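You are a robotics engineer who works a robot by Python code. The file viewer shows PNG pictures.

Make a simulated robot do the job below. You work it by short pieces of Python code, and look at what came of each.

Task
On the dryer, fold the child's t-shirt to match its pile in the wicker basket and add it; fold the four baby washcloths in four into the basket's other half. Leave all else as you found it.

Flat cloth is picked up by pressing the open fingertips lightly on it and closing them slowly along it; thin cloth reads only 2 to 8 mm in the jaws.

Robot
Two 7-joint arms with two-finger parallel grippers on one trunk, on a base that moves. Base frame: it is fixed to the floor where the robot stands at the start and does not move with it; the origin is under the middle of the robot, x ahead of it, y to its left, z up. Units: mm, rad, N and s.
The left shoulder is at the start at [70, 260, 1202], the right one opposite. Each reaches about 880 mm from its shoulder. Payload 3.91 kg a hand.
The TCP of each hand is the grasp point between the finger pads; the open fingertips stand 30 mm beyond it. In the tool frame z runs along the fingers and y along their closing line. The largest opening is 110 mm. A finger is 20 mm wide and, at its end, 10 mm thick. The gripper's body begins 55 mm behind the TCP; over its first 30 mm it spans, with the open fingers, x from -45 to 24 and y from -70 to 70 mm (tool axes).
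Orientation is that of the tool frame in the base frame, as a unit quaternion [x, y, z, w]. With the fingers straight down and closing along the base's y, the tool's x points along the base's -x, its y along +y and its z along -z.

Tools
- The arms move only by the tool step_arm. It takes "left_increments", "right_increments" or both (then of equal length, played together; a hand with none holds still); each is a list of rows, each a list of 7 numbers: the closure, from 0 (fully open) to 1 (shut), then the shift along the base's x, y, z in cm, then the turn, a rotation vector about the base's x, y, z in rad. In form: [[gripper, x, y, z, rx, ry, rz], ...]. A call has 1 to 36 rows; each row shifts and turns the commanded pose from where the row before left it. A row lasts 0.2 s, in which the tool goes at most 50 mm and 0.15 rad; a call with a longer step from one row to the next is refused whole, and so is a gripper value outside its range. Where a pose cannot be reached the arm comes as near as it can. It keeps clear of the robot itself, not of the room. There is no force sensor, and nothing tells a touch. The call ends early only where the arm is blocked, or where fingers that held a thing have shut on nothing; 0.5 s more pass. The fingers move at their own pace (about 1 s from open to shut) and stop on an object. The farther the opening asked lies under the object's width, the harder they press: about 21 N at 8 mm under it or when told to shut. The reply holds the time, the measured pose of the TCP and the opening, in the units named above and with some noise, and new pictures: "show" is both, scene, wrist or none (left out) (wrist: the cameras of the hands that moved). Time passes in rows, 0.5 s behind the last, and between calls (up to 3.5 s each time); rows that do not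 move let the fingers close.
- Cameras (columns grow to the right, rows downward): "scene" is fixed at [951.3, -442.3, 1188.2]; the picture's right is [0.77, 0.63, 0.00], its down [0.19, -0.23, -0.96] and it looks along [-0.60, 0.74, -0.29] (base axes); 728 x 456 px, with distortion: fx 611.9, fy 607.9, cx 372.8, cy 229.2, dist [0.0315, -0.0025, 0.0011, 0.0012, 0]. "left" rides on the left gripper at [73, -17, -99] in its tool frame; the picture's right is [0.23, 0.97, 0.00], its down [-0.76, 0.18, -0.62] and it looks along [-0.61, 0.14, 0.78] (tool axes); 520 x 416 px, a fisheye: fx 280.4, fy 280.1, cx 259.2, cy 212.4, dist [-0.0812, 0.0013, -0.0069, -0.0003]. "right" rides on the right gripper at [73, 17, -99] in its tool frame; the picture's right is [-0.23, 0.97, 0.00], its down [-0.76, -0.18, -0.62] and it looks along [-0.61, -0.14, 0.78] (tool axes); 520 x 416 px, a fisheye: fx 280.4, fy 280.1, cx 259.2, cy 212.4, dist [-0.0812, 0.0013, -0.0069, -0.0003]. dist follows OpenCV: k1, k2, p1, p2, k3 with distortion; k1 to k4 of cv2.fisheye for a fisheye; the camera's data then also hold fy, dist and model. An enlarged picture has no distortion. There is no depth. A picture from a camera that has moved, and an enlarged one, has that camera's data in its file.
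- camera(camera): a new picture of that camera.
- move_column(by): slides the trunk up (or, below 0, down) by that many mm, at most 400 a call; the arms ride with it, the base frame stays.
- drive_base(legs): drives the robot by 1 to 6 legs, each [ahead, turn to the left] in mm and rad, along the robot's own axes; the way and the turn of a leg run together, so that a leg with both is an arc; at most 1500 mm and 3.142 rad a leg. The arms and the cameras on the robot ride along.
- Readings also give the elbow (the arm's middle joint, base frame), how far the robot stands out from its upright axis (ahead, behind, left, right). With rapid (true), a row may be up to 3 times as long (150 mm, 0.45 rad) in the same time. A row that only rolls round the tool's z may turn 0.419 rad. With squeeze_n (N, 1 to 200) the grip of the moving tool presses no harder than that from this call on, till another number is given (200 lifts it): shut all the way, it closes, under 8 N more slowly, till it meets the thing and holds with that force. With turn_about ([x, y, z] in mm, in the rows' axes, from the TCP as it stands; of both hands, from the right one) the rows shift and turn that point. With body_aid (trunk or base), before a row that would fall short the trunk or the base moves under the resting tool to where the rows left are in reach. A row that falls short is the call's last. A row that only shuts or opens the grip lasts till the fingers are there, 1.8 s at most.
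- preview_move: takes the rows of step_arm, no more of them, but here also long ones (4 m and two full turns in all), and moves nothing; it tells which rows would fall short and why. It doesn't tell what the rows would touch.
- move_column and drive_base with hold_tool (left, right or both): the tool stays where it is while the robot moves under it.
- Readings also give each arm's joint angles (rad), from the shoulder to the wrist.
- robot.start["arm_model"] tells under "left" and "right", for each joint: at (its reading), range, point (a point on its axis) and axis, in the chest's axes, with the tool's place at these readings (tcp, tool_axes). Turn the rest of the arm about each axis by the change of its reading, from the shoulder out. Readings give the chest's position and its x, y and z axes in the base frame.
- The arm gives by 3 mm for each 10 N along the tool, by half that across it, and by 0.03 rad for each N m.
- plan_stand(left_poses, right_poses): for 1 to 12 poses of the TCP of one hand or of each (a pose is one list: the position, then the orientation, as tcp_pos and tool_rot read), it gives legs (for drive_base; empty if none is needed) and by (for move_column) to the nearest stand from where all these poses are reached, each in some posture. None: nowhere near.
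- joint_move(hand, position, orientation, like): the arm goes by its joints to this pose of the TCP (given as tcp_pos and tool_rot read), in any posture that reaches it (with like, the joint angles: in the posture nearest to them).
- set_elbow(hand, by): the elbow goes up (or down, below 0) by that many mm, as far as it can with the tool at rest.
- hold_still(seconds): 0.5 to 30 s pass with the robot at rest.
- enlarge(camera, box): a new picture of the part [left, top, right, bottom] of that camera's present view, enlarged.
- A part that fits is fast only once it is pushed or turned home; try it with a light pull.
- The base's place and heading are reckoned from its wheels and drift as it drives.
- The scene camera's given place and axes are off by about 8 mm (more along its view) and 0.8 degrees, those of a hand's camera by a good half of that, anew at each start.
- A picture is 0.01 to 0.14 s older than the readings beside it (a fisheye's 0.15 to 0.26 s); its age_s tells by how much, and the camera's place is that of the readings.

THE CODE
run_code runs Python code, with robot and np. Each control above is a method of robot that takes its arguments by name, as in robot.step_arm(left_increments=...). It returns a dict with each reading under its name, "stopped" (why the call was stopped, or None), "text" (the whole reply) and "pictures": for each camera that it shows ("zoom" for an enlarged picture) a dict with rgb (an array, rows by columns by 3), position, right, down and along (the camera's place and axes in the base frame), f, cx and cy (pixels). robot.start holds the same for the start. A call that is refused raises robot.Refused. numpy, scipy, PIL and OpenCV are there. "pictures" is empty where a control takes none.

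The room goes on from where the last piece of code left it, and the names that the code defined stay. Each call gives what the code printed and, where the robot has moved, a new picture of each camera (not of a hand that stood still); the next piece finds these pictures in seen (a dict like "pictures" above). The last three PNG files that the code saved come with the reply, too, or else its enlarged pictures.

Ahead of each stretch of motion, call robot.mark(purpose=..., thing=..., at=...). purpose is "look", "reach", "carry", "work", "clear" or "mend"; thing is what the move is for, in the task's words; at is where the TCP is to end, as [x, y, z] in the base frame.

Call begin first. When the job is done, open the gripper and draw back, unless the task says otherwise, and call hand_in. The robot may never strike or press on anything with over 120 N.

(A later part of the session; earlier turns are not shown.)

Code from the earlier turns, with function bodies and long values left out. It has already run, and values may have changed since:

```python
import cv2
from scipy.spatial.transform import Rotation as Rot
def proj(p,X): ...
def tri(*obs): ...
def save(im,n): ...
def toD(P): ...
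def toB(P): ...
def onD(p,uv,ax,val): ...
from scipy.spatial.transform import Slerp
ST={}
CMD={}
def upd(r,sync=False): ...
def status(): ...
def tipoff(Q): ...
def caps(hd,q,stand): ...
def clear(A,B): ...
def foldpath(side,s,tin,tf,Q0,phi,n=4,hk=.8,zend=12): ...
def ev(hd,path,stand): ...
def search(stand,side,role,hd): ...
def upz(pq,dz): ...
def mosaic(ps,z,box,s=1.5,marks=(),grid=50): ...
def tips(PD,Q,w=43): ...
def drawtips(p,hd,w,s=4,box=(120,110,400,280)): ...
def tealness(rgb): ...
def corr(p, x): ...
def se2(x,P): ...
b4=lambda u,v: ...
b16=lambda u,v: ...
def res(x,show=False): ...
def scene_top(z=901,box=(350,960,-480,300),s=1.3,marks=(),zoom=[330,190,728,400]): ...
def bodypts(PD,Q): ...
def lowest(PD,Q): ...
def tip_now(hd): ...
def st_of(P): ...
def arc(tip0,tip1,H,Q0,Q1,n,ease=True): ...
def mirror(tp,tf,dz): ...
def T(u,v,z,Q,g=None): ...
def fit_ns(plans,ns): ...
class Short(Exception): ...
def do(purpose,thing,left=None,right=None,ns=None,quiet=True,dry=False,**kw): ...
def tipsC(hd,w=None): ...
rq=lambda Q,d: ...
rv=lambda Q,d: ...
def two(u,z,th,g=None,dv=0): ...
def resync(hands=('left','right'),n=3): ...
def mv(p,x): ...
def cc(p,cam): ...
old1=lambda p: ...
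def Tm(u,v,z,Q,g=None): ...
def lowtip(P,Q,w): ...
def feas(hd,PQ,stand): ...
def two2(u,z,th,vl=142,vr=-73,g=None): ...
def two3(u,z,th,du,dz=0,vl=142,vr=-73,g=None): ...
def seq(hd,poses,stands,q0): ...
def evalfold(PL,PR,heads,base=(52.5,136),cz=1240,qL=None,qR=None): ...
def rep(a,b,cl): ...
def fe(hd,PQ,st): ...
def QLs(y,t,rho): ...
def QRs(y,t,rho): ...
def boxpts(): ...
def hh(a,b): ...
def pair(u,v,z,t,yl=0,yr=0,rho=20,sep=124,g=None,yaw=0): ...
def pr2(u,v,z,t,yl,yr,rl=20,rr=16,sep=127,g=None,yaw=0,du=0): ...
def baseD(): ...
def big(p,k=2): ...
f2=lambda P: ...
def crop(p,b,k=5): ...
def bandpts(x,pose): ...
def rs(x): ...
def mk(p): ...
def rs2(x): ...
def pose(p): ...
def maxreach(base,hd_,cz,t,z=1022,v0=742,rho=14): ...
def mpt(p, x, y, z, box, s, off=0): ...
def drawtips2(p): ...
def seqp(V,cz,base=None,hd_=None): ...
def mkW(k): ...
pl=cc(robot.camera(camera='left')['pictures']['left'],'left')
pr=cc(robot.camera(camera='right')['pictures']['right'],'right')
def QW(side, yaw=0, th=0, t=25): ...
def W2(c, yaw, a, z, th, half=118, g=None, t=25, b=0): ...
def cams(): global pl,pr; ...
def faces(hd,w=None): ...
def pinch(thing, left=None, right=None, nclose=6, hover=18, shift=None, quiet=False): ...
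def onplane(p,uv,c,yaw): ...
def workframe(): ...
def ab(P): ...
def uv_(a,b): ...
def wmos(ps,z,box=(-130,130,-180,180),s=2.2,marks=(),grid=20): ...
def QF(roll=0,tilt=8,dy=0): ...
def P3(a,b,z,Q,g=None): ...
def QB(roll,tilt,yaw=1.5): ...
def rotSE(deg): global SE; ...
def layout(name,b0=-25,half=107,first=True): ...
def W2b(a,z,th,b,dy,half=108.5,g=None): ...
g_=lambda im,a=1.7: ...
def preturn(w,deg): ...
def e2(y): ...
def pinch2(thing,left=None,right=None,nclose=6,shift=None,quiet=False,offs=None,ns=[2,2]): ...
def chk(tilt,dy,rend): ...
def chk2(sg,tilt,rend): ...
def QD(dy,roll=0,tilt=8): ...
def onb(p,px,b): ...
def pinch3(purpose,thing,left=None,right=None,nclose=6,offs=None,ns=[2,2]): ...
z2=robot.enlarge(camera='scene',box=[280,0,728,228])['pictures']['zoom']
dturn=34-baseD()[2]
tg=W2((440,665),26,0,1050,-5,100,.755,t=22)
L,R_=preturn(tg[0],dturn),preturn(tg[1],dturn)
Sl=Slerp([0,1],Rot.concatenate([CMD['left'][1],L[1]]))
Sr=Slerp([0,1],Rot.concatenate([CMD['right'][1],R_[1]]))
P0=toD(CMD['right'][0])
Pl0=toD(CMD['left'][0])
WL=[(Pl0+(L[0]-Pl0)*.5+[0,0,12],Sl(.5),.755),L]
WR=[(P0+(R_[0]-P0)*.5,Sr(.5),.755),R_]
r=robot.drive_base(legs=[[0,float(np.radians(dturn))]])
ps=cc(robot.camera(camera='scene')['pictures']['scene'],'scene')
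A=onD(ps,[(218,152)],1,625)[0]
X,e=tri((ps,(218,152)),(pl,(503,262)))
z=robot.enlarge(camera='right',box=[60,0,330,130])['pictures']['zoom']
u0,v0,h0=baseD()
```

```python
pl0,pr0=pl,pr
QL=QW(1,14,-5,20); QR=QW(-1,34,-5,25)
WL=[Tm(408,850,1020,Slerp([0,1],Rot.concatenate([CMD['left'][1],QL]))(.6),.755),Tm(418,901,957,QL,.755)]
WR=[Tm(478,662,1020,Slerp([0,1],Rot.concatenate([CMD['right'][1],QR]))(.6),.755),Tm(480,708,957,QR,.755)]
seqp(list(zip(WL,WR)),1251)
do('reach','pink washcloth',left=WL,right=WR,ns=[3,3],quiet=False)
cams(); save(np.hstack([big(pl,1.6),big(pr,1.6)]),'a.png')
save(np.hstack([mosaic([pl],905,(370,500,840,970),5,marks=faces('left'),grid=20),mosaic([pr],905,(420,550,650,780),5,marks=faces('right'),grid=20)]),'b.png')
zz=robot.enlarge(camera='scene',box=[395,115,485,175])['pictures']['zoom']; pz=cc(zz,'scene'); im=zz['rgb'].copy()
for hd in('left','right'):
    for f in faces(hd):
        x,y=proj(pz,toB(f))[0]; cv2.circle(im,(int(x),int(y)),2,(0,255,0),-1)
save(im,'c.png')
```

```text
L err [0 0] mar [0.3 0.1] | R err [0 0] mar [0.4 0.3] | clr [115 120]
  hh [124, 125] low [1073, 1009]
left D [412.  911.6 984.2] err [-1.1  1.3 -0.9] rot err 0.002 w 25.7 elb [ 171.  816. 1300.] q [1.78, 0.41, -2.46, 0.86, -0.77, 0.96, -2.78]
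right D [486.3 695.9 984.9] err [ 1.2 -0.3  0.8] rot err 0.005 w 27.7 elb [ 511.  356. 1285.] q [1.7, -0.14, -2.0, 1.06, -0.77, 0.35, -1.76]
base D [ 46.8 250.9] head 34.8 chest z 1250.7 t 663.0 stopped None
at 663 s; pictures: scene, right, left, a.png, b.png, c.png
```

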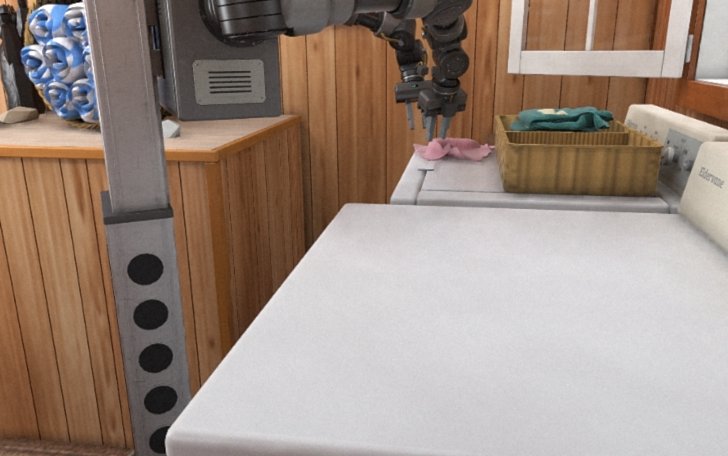

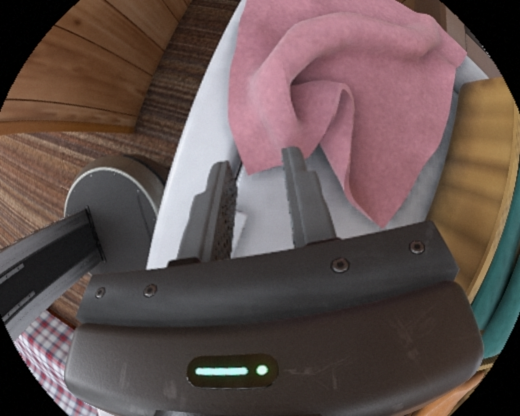

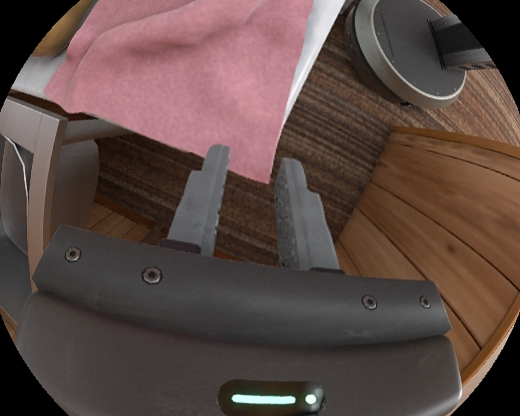

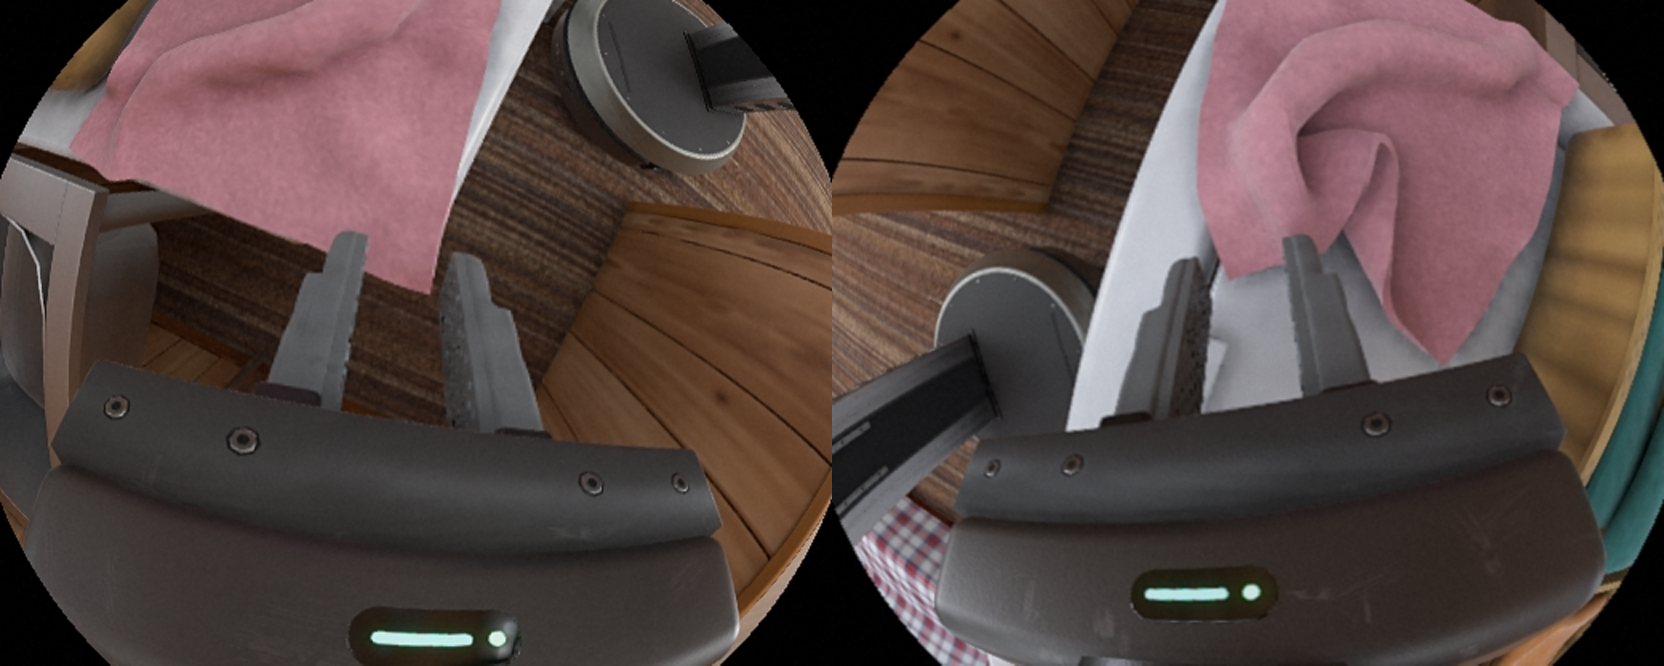

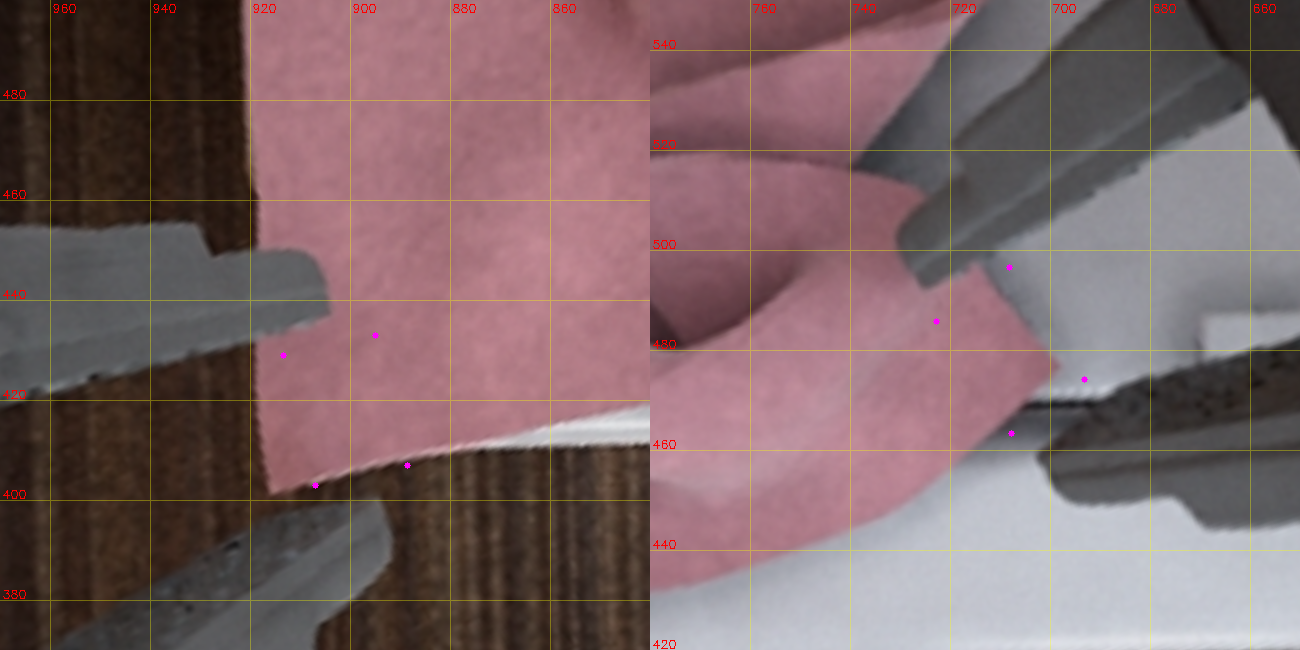

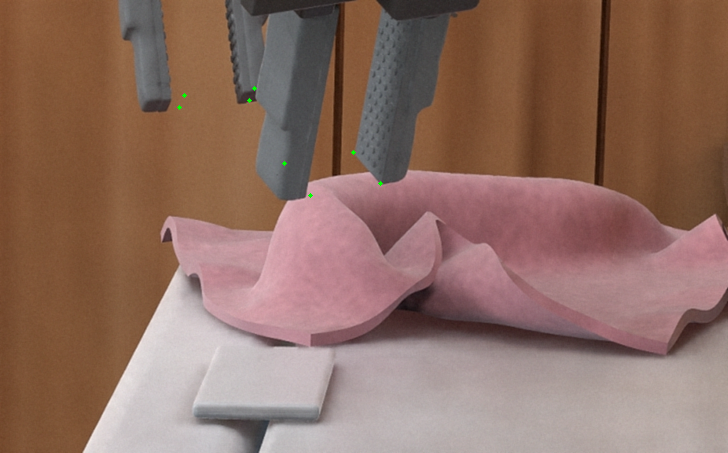

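```python
pinch3('reach','pink washcloth: two corners',left=(414,902,903.3,QW(1,14,-5,20),.755,e2(14)),right=(476,714,904.3,QW(-1,36,-5),.755,e2(36)),offs={'left':(0,0,24),'right':(3,-4,22)})
zz=robot.enlarge(camera='scene',box=[395,115,505,180])['pictures']['zoom']; save(zz['rgb'],'a.png')
cams(); save(np.hstack([big(pl,1.6),big(pr,1.6)]),'b.png')
```

```text
left D [415.7 914.3 933.6] err [-2.6  0.7  2.2] rot err 0.006 w 3.5 elb [ 184.  811. 1258.] q [1.66, 0.38, -2.47, 0.75, -0.69, 0.96, -2.77]
right D [489.3 707.3 934.4] err [ 0.1 -0.6  3. ] rot err 0.007 w 0.0 elb [ 493.  374. 1244.] q [1.59, -0.21, -2.08, 0.89, -0.7, 0.4, -1.85]
base D [ 46.8 250.9] head 34.8 chest z 1250.7 t 667.5 stopped None
at 668 s; pictures: scene, right, left, a.png, b.png
```

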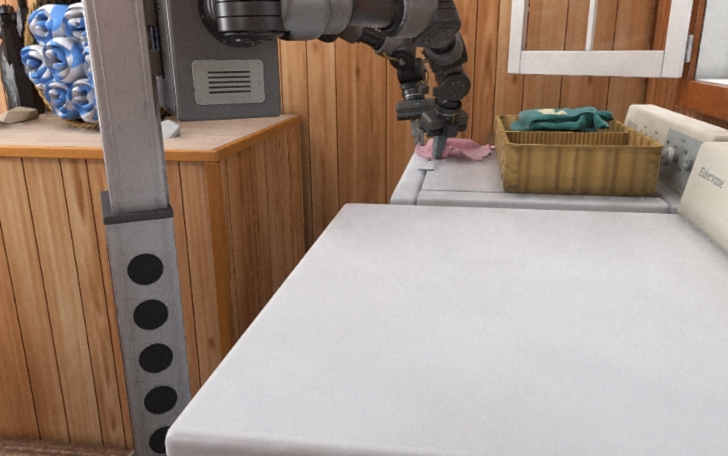

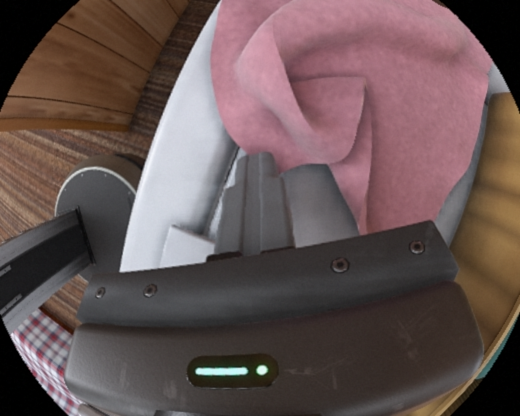

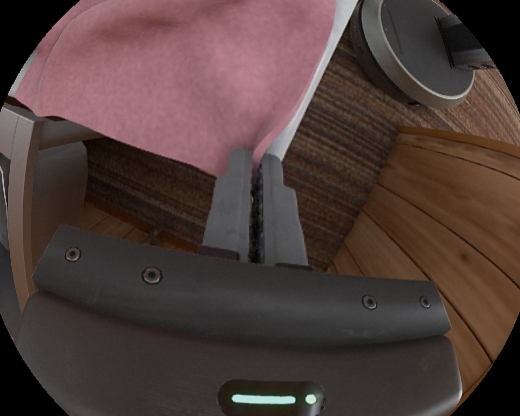

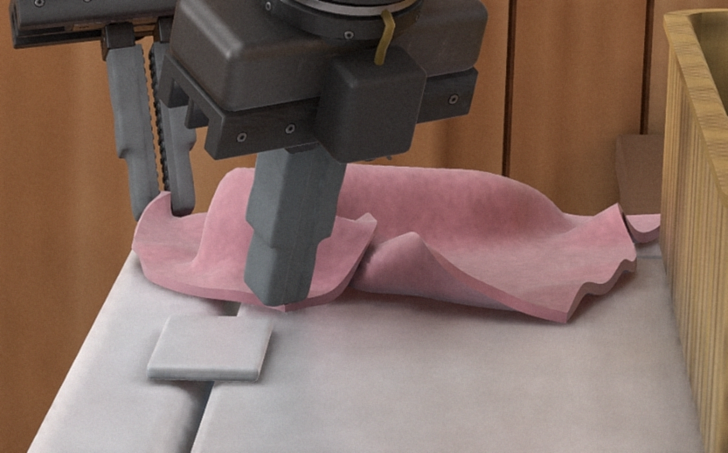

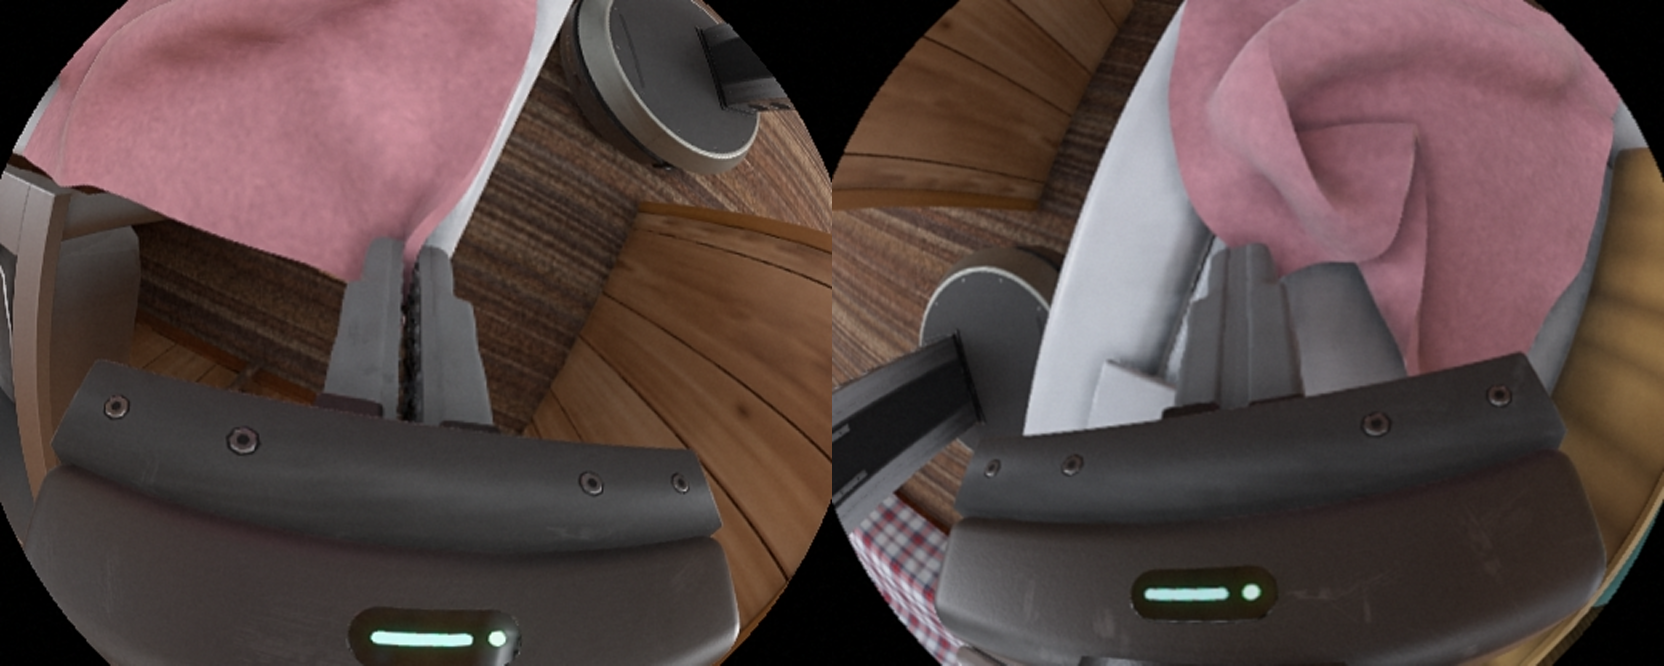

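```python
do('mend','pink washcloth: right corner',right=[Tm(485,716,922,QW(-1,36,-5),.95),Tm(482,710,944,QW(-1,36,-5),.72)],ns=[2,3])
cams(); save(big(pr,2),'a.png')
save(mosaic([pr],905,(420,550,650,780),6,marks=faces('right'),grid=20),'b.png')
zz=robot.enlarge(camera='scene',box=[405,130,475,175])['pictures']['zoom']; save(zz['rgb'],'c.png')
```

```text
at 669 s; pictures: scene, right, a.png, b.png, c.png
```

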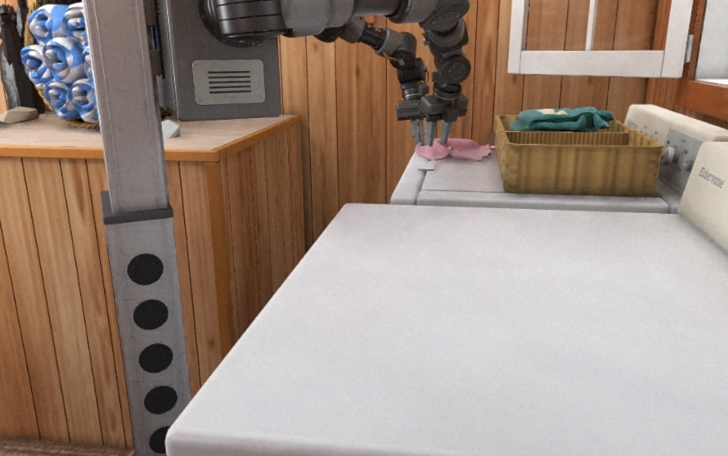

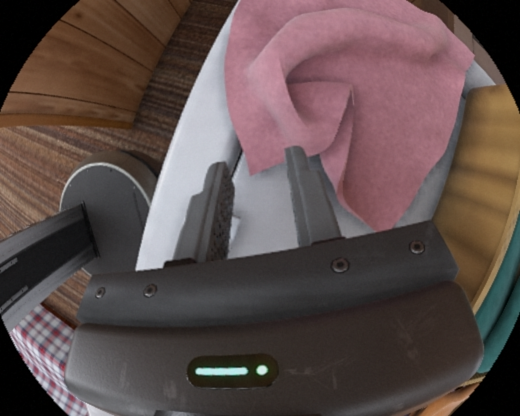

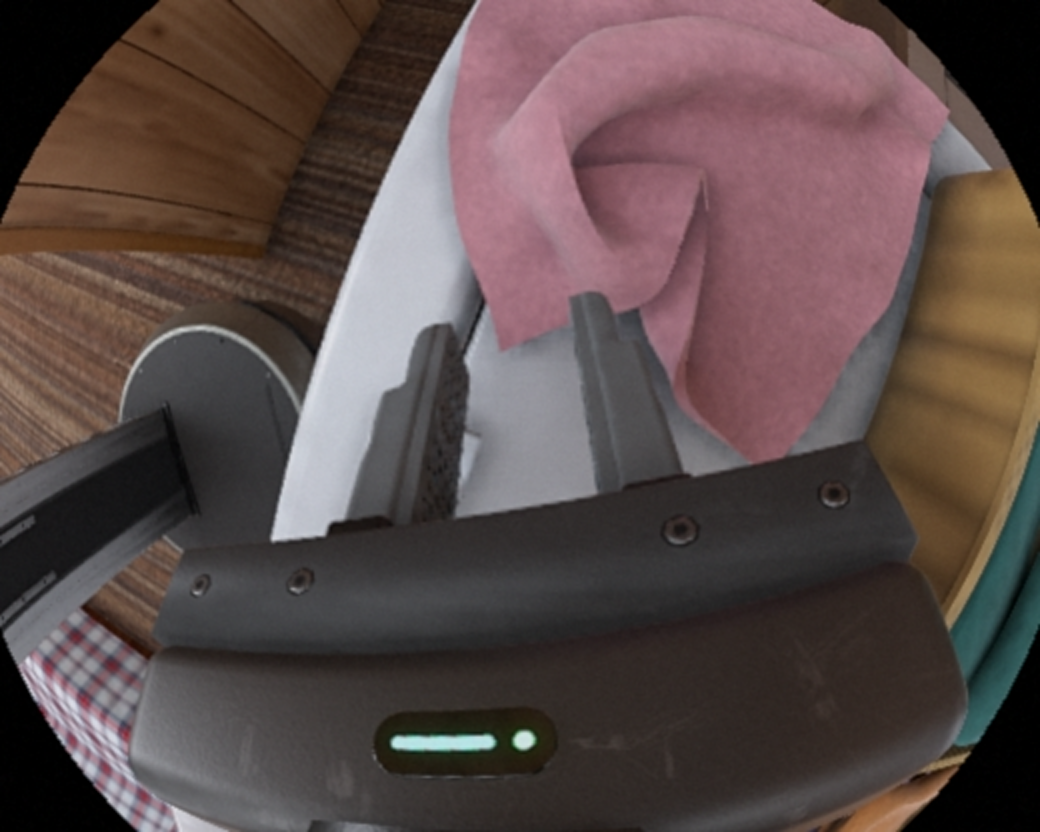

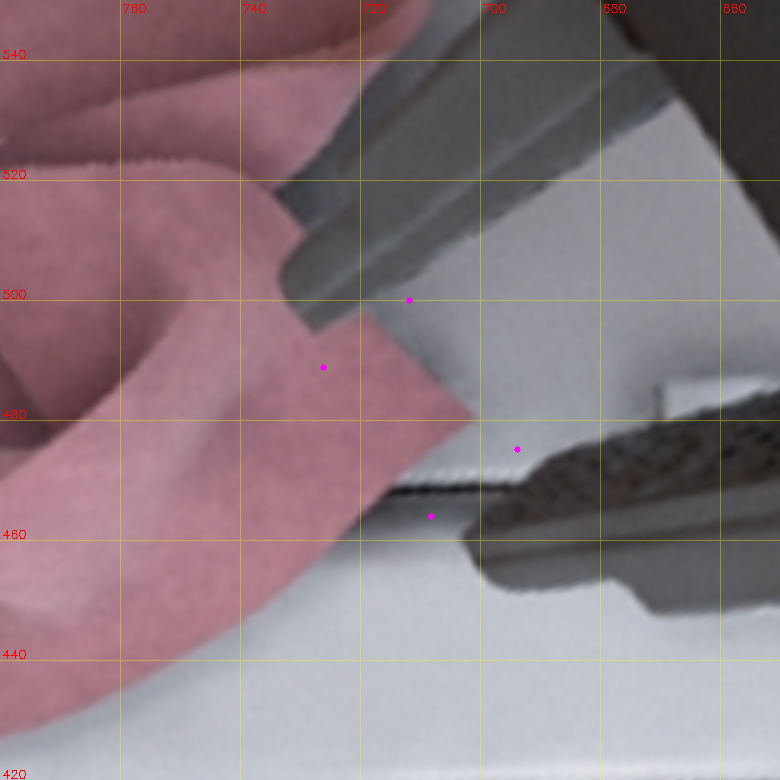

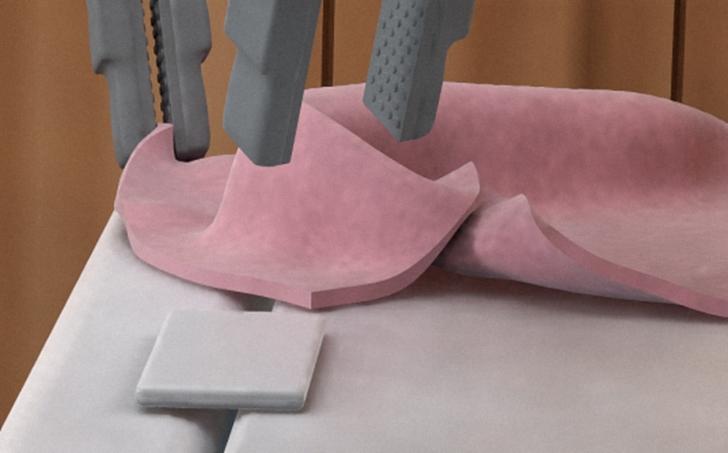

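```python
pinch3('mend','pink washcloth: right corner',right=(475.8,720.4,902.3,QW(-1,45,-5,16),.755,e2(45)),offs={'right':(2,-3,18)})
cams(); save(big(pr,2),'a.png')
zz=robot.enlarge(camera='scene',box=[405,130,475,175])['pictures']['zoom']; save(zz['rgb'],'c.png')
```

```text
left D [416.3 914.4 933.6] err [-2.   0.8  2.2] rot err 0.004 w 3.1 elb [ 186.  810. 1257.] q [1.66, 0.37, -2.47, 0.74, -0.69, 0.98, -2.77]
right D [486.7 717.3 934.6] err [ 0.1 -2.1  3.6] rot err 0.009 w 3.1 elb [ 437.  411. 1253.] q [1.65, -0.41, -2.42, 0.69, -0.58, 0.7, -1.8]
base D [ 46.8 250.9] head 34.8 chest z 1250.6 t 672.9 stopped None
at 673 s; pictures: scene, right, a.png, c.png
```

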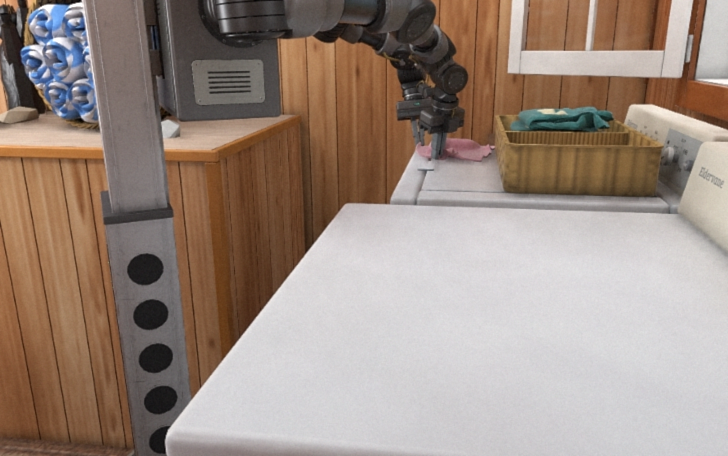

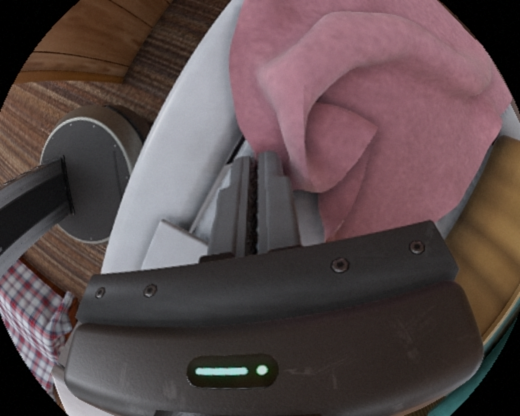

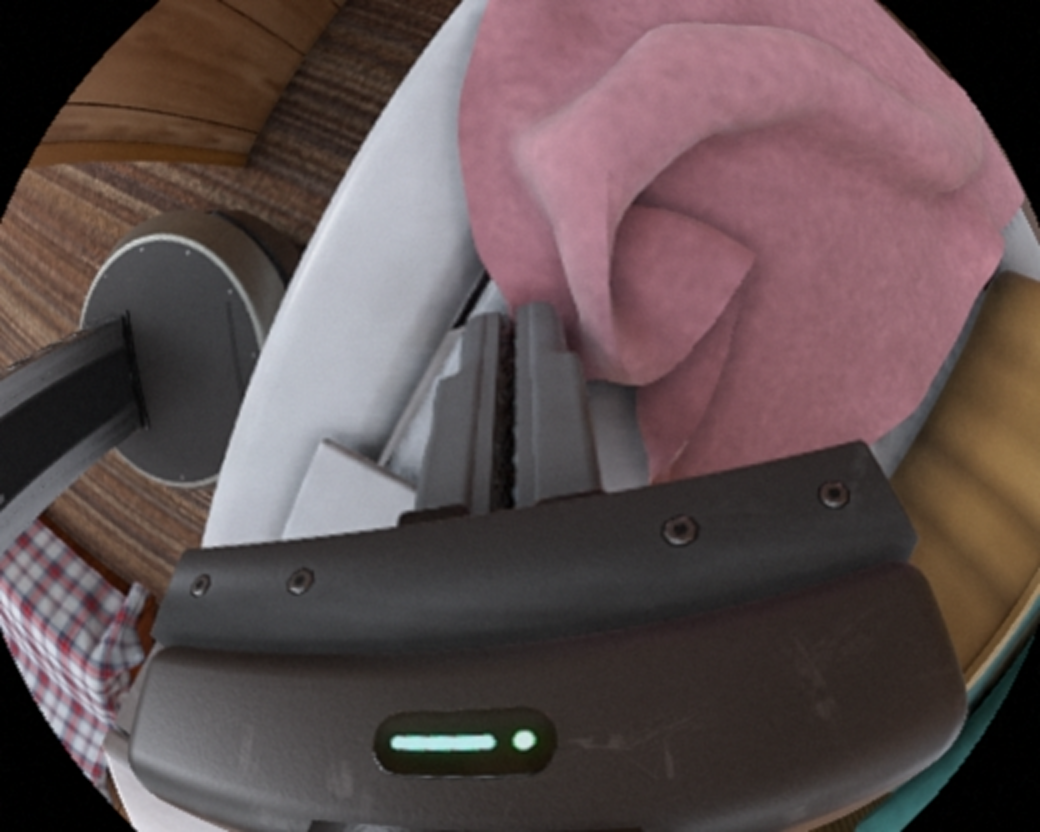

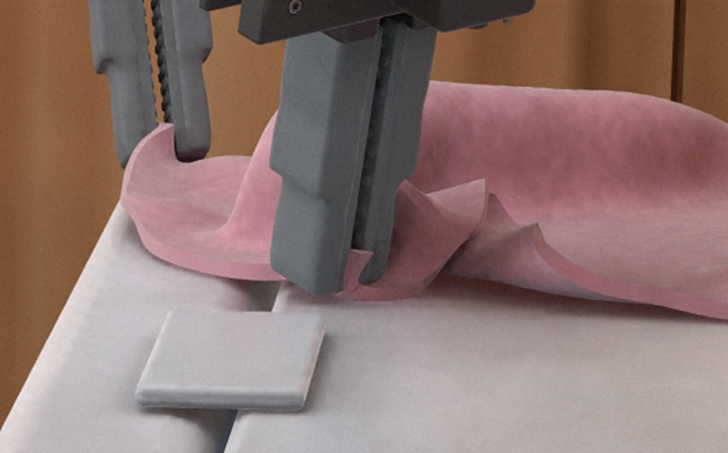

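```python
WL=[Tm(426,903,930,QW(1,16,-5,20),1.),Tm(434,893,1000,QW(1,20,-3,21),1.)]
WR=[Tm(486,714,930,QW(-1,36,-5,18),1.),Tm(505,699,1000,QW(-1,24,-3,21),1.)]
print([round(np.linalg.norm((a[0]+tipoff(a[1])-b[0]-tipoff(b[1]))[:2])) for a,b in zip(WL,WR)])
do('carry','pink washcloth: lift by two corners',left=WL,right=WR,ns=[3,3],quiet=False)
cams(); save(np.hstack([big(pl,1.6),big(pr,1.6)]),'a.png')
zz=robot.enlarge(camera='scene',box=[385,85,525,180])['pictures']['zoom']; save(zz['rgb'],'b.png')
```

```text
[198, 207]
left D [ 426.2  902.7 1027.8] err [-2.7  0.1 -0.2] rot err 0.004 w 2.7 elb [ 179.  806. 1323.] q [1.84, 0.37, -2.47, 0.84, -0.82, 1.03, -2.67]
right D [ 508.1  685.8 1029.4] err [ 0.1 -2.8  1.4] rot err 0.005 w 2.7 elb [ 504.  353. 1327.] q [1.82, -0.15, -2.05, 1.07, -0.81, 0.43, -1.54]
base D [ 46.8 250.9] head 34.8 chest z 1250.1 t 675.4 stopped None
at 675 s; pictures: scene, right, left, a.png, b.png
```

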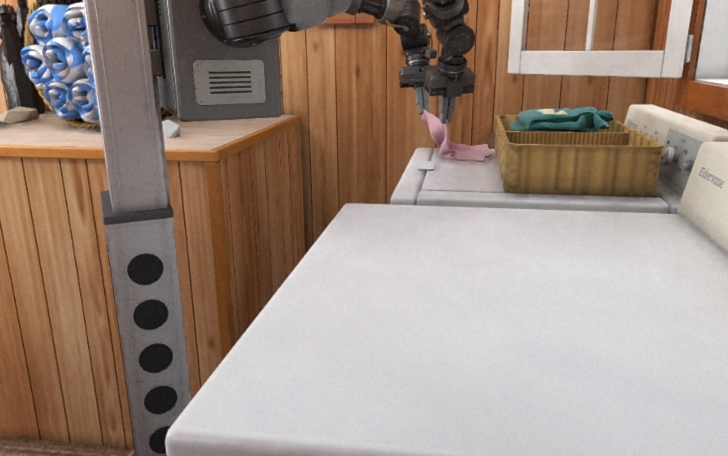

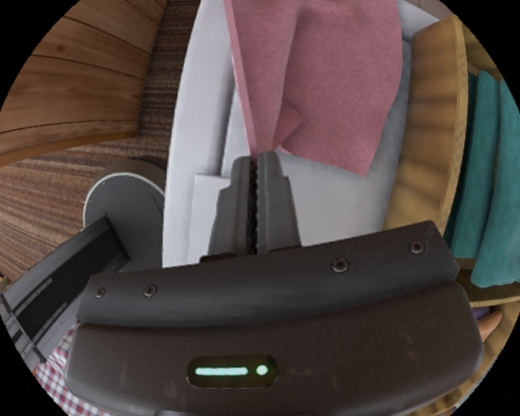

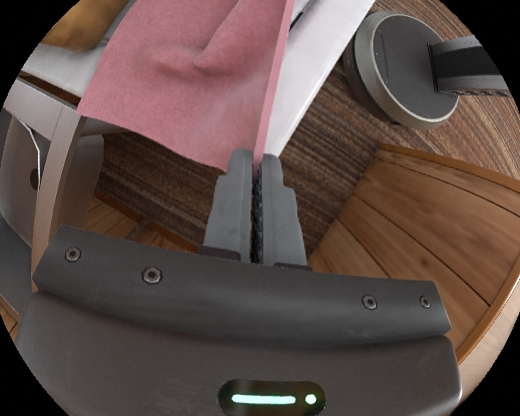

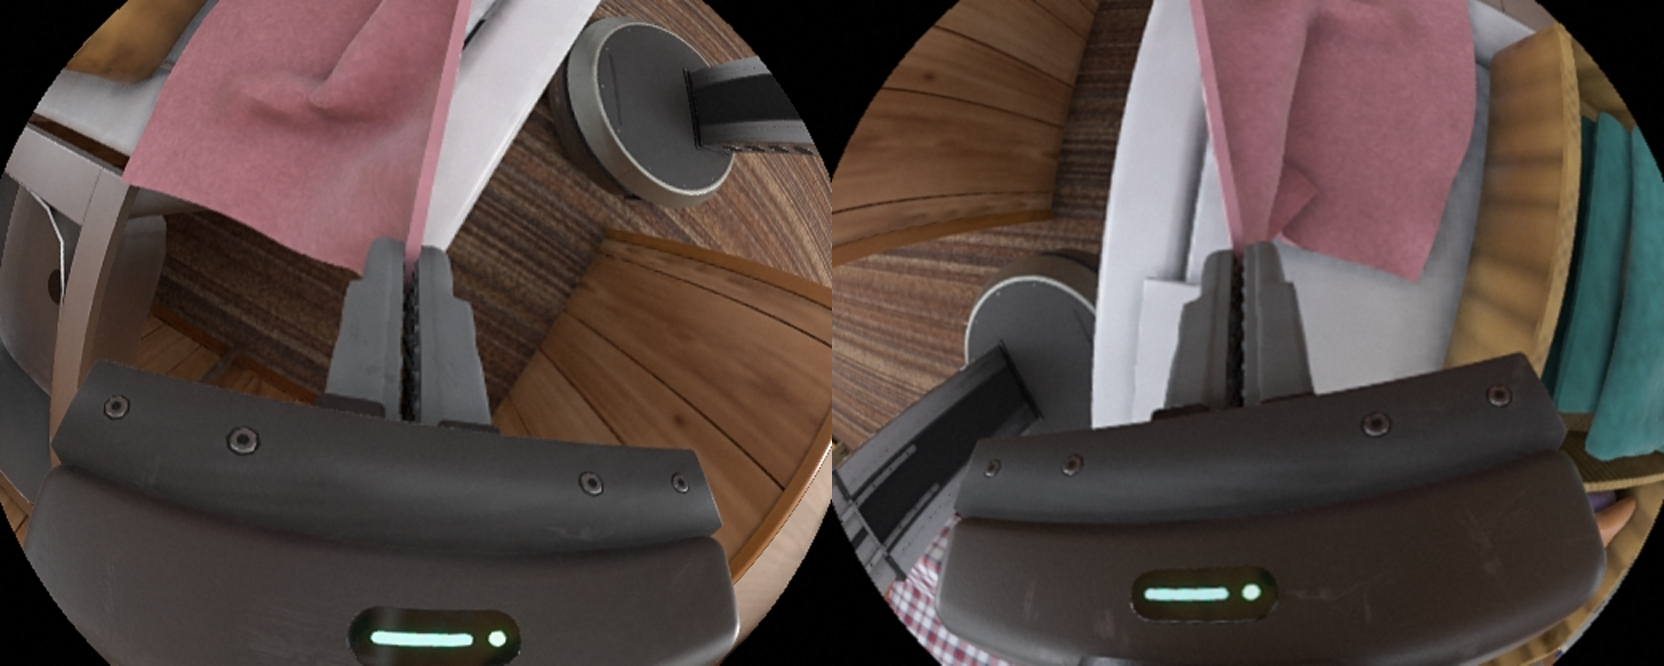

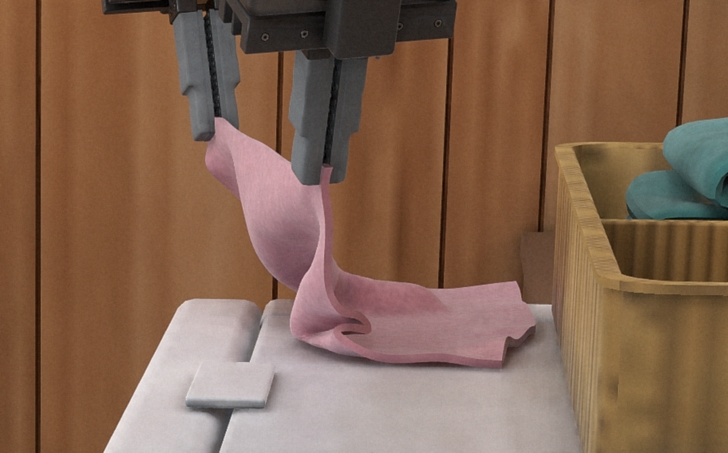

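```python
WC,WY=workframe(); hf=104; TT=22
W=[W2((478,785),23,0,1110,-1,hf,t=TT),W2((485,720),28,0,1190,0,hf,t=TT),W2(WC,WY,-25,1195,0,hf,t=TT,b=0)]
seqp(W,1251)
do('carry','pink washcloth: to the dryer',left=[w[0] for w in W],right=[w[1] for w in W],ns=[3,3,5])
zz=robot.enlarge(camera='scene',box=[340,20,620,230])['pictures']['zoom']; save(zz['rgb'],'a.png')
print(ST['left_width'],ST['right_width'])
dturn=-16.7-baseD()[2]
robot.mark(purpose='carry',thing='pink washcloth: to the dryer',at=[float(x) for x in toB(preturn(W[-1][0],-dturn)[0])])
r=robot.drive_base(legs=[[0,float(np.radians(dturn))]]); print(r['stopped']); upd(r,True); resync(); status(); rotSE(-1.55)
WC,WY=workframe(); print(WC,WY)
cams(); save(wmos([pl,pr],950,box=(-110,80,-170,170)),'c.png')
zz=robot.enlarge(camera='scene',box=[300,20,640,280])['pictures']['zoom']; save(zz['rgb'],'b.png')
```

```text
L err [0 0 0] mar [0.  0.1 0.3] | R err [0 0 0] mar [0.3 0.3 0.4] | clr [118 118 118]
  hh [134, 134, 134] low [1171, 1252, 1257]
2.7 2.7
None
left resync shift [0.8 0.1 0.6] 0.001
right resync shift [-1.1  1.3 -0.6] 0.002
left D [ 567.   185.9 1223.1] err [-0.8 -0.1 -0.6] rot err 0.001 w 2.7 elb [ 517.  517. 1446.] q [2.17, 0.44, -1.77, 1.72, -1.1, 0.62, -1.66]
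right D [ 496.7  -36.9 1224.9] err [ 1.1 -1.3  0.6] rot err 0.002 w 2.7 elb [ 243. -255. 1461.] q [2.26, 0.53, -1.93, 1.76, -1.02, 0.69, -1.71]
base D [ 50.4 252.6] head -17.7 chest z 1251.0 t 681.7 stopped None
[563.4  67.6] -17.723041168582643
at 682 s; pictures: scene, right, left, a.png, c.png, b.png
```

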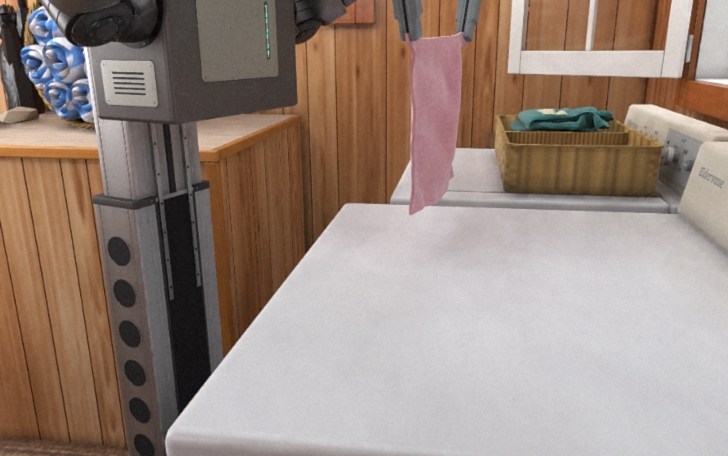

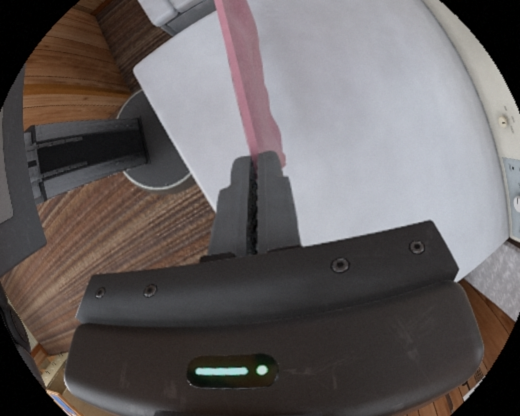

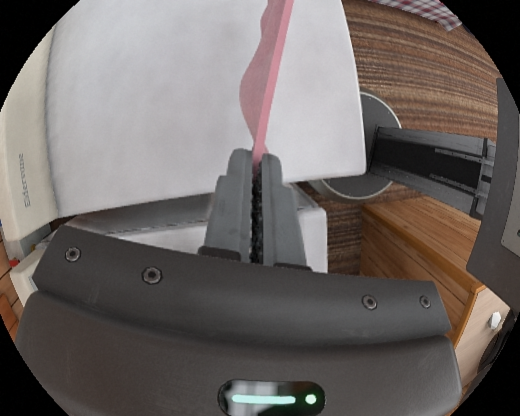

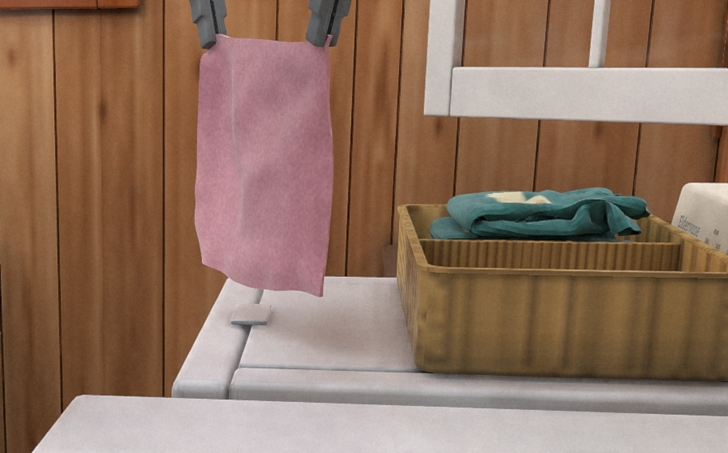

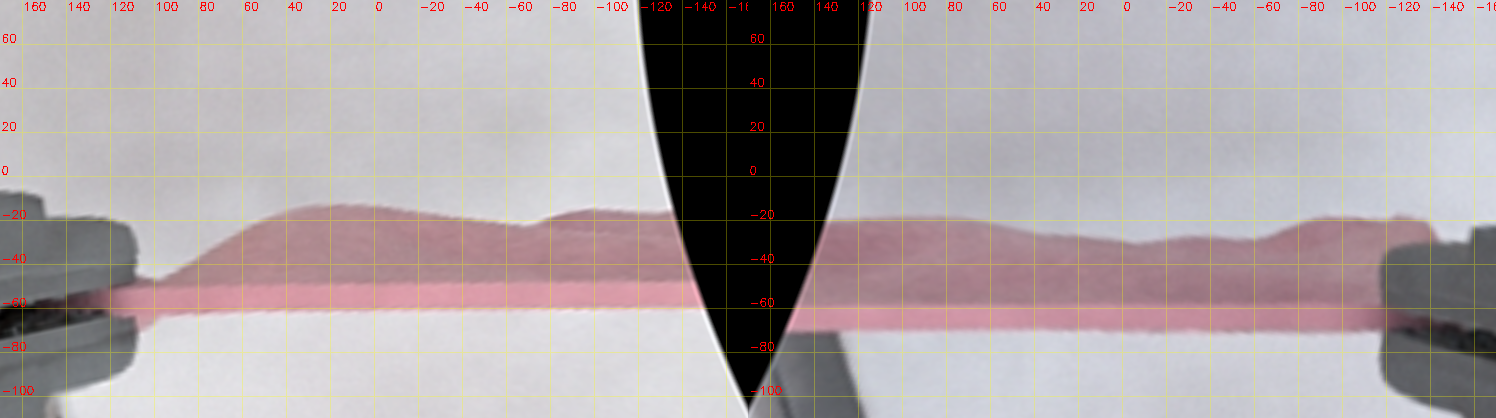

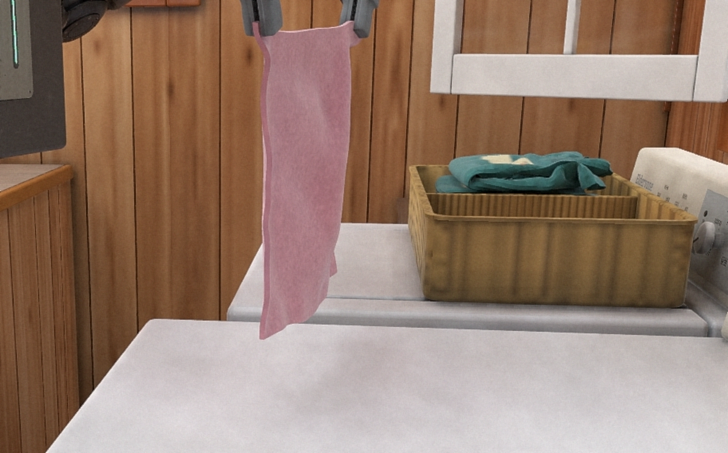

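```python
pz=cc(zz,'scene')
for hd in('left','right'):
    f=np.array(faces(hd,3)); print(hd,ab(f.mean(0)[:2]).round(),proj(pz,toB(f)).round().tolist())
print('R corner',onb(pz,(261,338),-128),'L corner',onb(pz,(335,273),118),'L edge',[onb(pz,px,120) for px in [(351,100),(345,180),(336,245)]])
z2=robot.enlarge(camera='scene',box=[390,110,480,220])['pictures']['zoom']; save(z2['rgb'],'a.png')
zl=robot.enlarge(camera='left',box=[215,40,305,180])['pictures']['zoom']; save(zl['rgb'],'b.png')
```

```text
left [[-32. 103.]] [[355.0, 34.0], [349.0, 26.0], [358.0, 34.0], [352.0, 26.0]]
right [[ -33. -108.]] [[258.0, 31.0], [268.0, 21.0], [254.0, 31.0], [264.0, 21.0]]
R corner [ -21.  -128.   956.1] L corner [-47.5 118.  961. ] L edge [array([ -38. ,  120. , 1131.6]), array([ -41.2,  120. , 1054.7]), array([-48.2, 120. , 989.3])]
at 684 s; pictures: a.png, b.png
```

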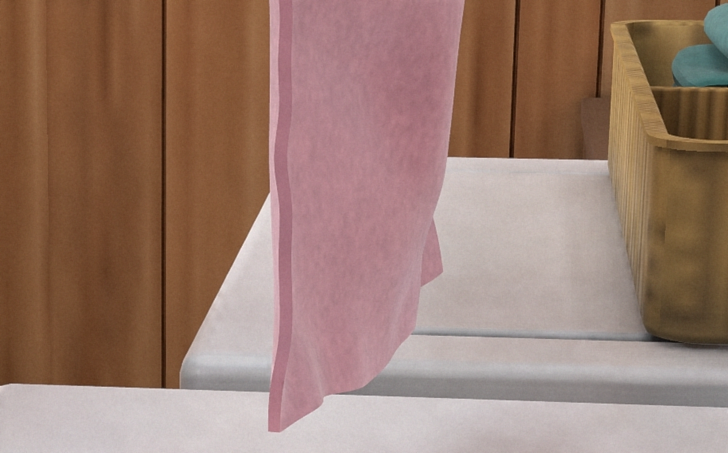

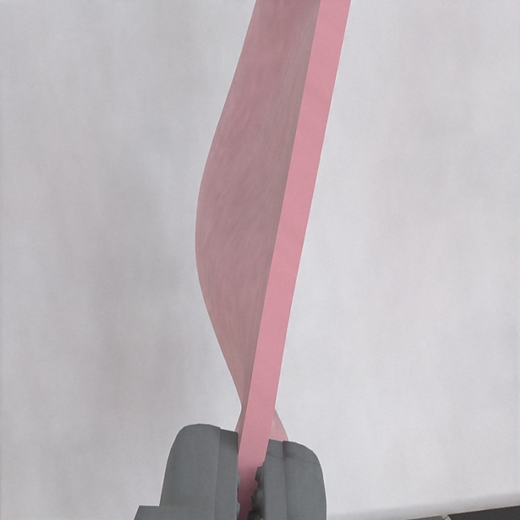

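```python
b0=-18
W=[W2(WC,WY,a,z,th,hf,t=TT,b=b) for a,z,th,b in[(-66,1160,0,-14),(-62,1139,0,b0),(-28,1119,0,b0),(30,1064,2,b0),(90,1006,4,b0)]]
do('work',"pink washcloth: lay out and fold in half",left=[w[0] for w in W],right=[w[1] for w in W],ns=[2,2,2,3,3],quiet=False)
cams(); save(wmos([pl,pr],903,box=(-130,130,-200,160)),'a.png')
z1=robot.enlarge(camera='scene',box=[340,100,620,290])['pictures']['zoom']; save(z1['rgb'],'b.png')
```

```text
left D [ 683.4  133.5 1031.3] err [ 2.8  1.2 -2.4] rot err 0.006 w 2.7 elb [ 559.  407. 1322.] q [1.8, 0.18, -2.03, 1.1, -0.96, 0.65, -2.04]
right D [ 614.5  -87.6 1032.5] err [ 4.  -0.3 -1.2] rot err 0.004 w 2.3 elb [ 350. -212. 1336.] q [1.85, 0.31, -2.14, 1.18, -0.89, 0.7, -2.07]
base D [ 50.4 252.6] head -17.7 chest z 1251.0 t 687.4 stopped None
at 687 s; pictures: scene, right, left, a.png, b.png
```

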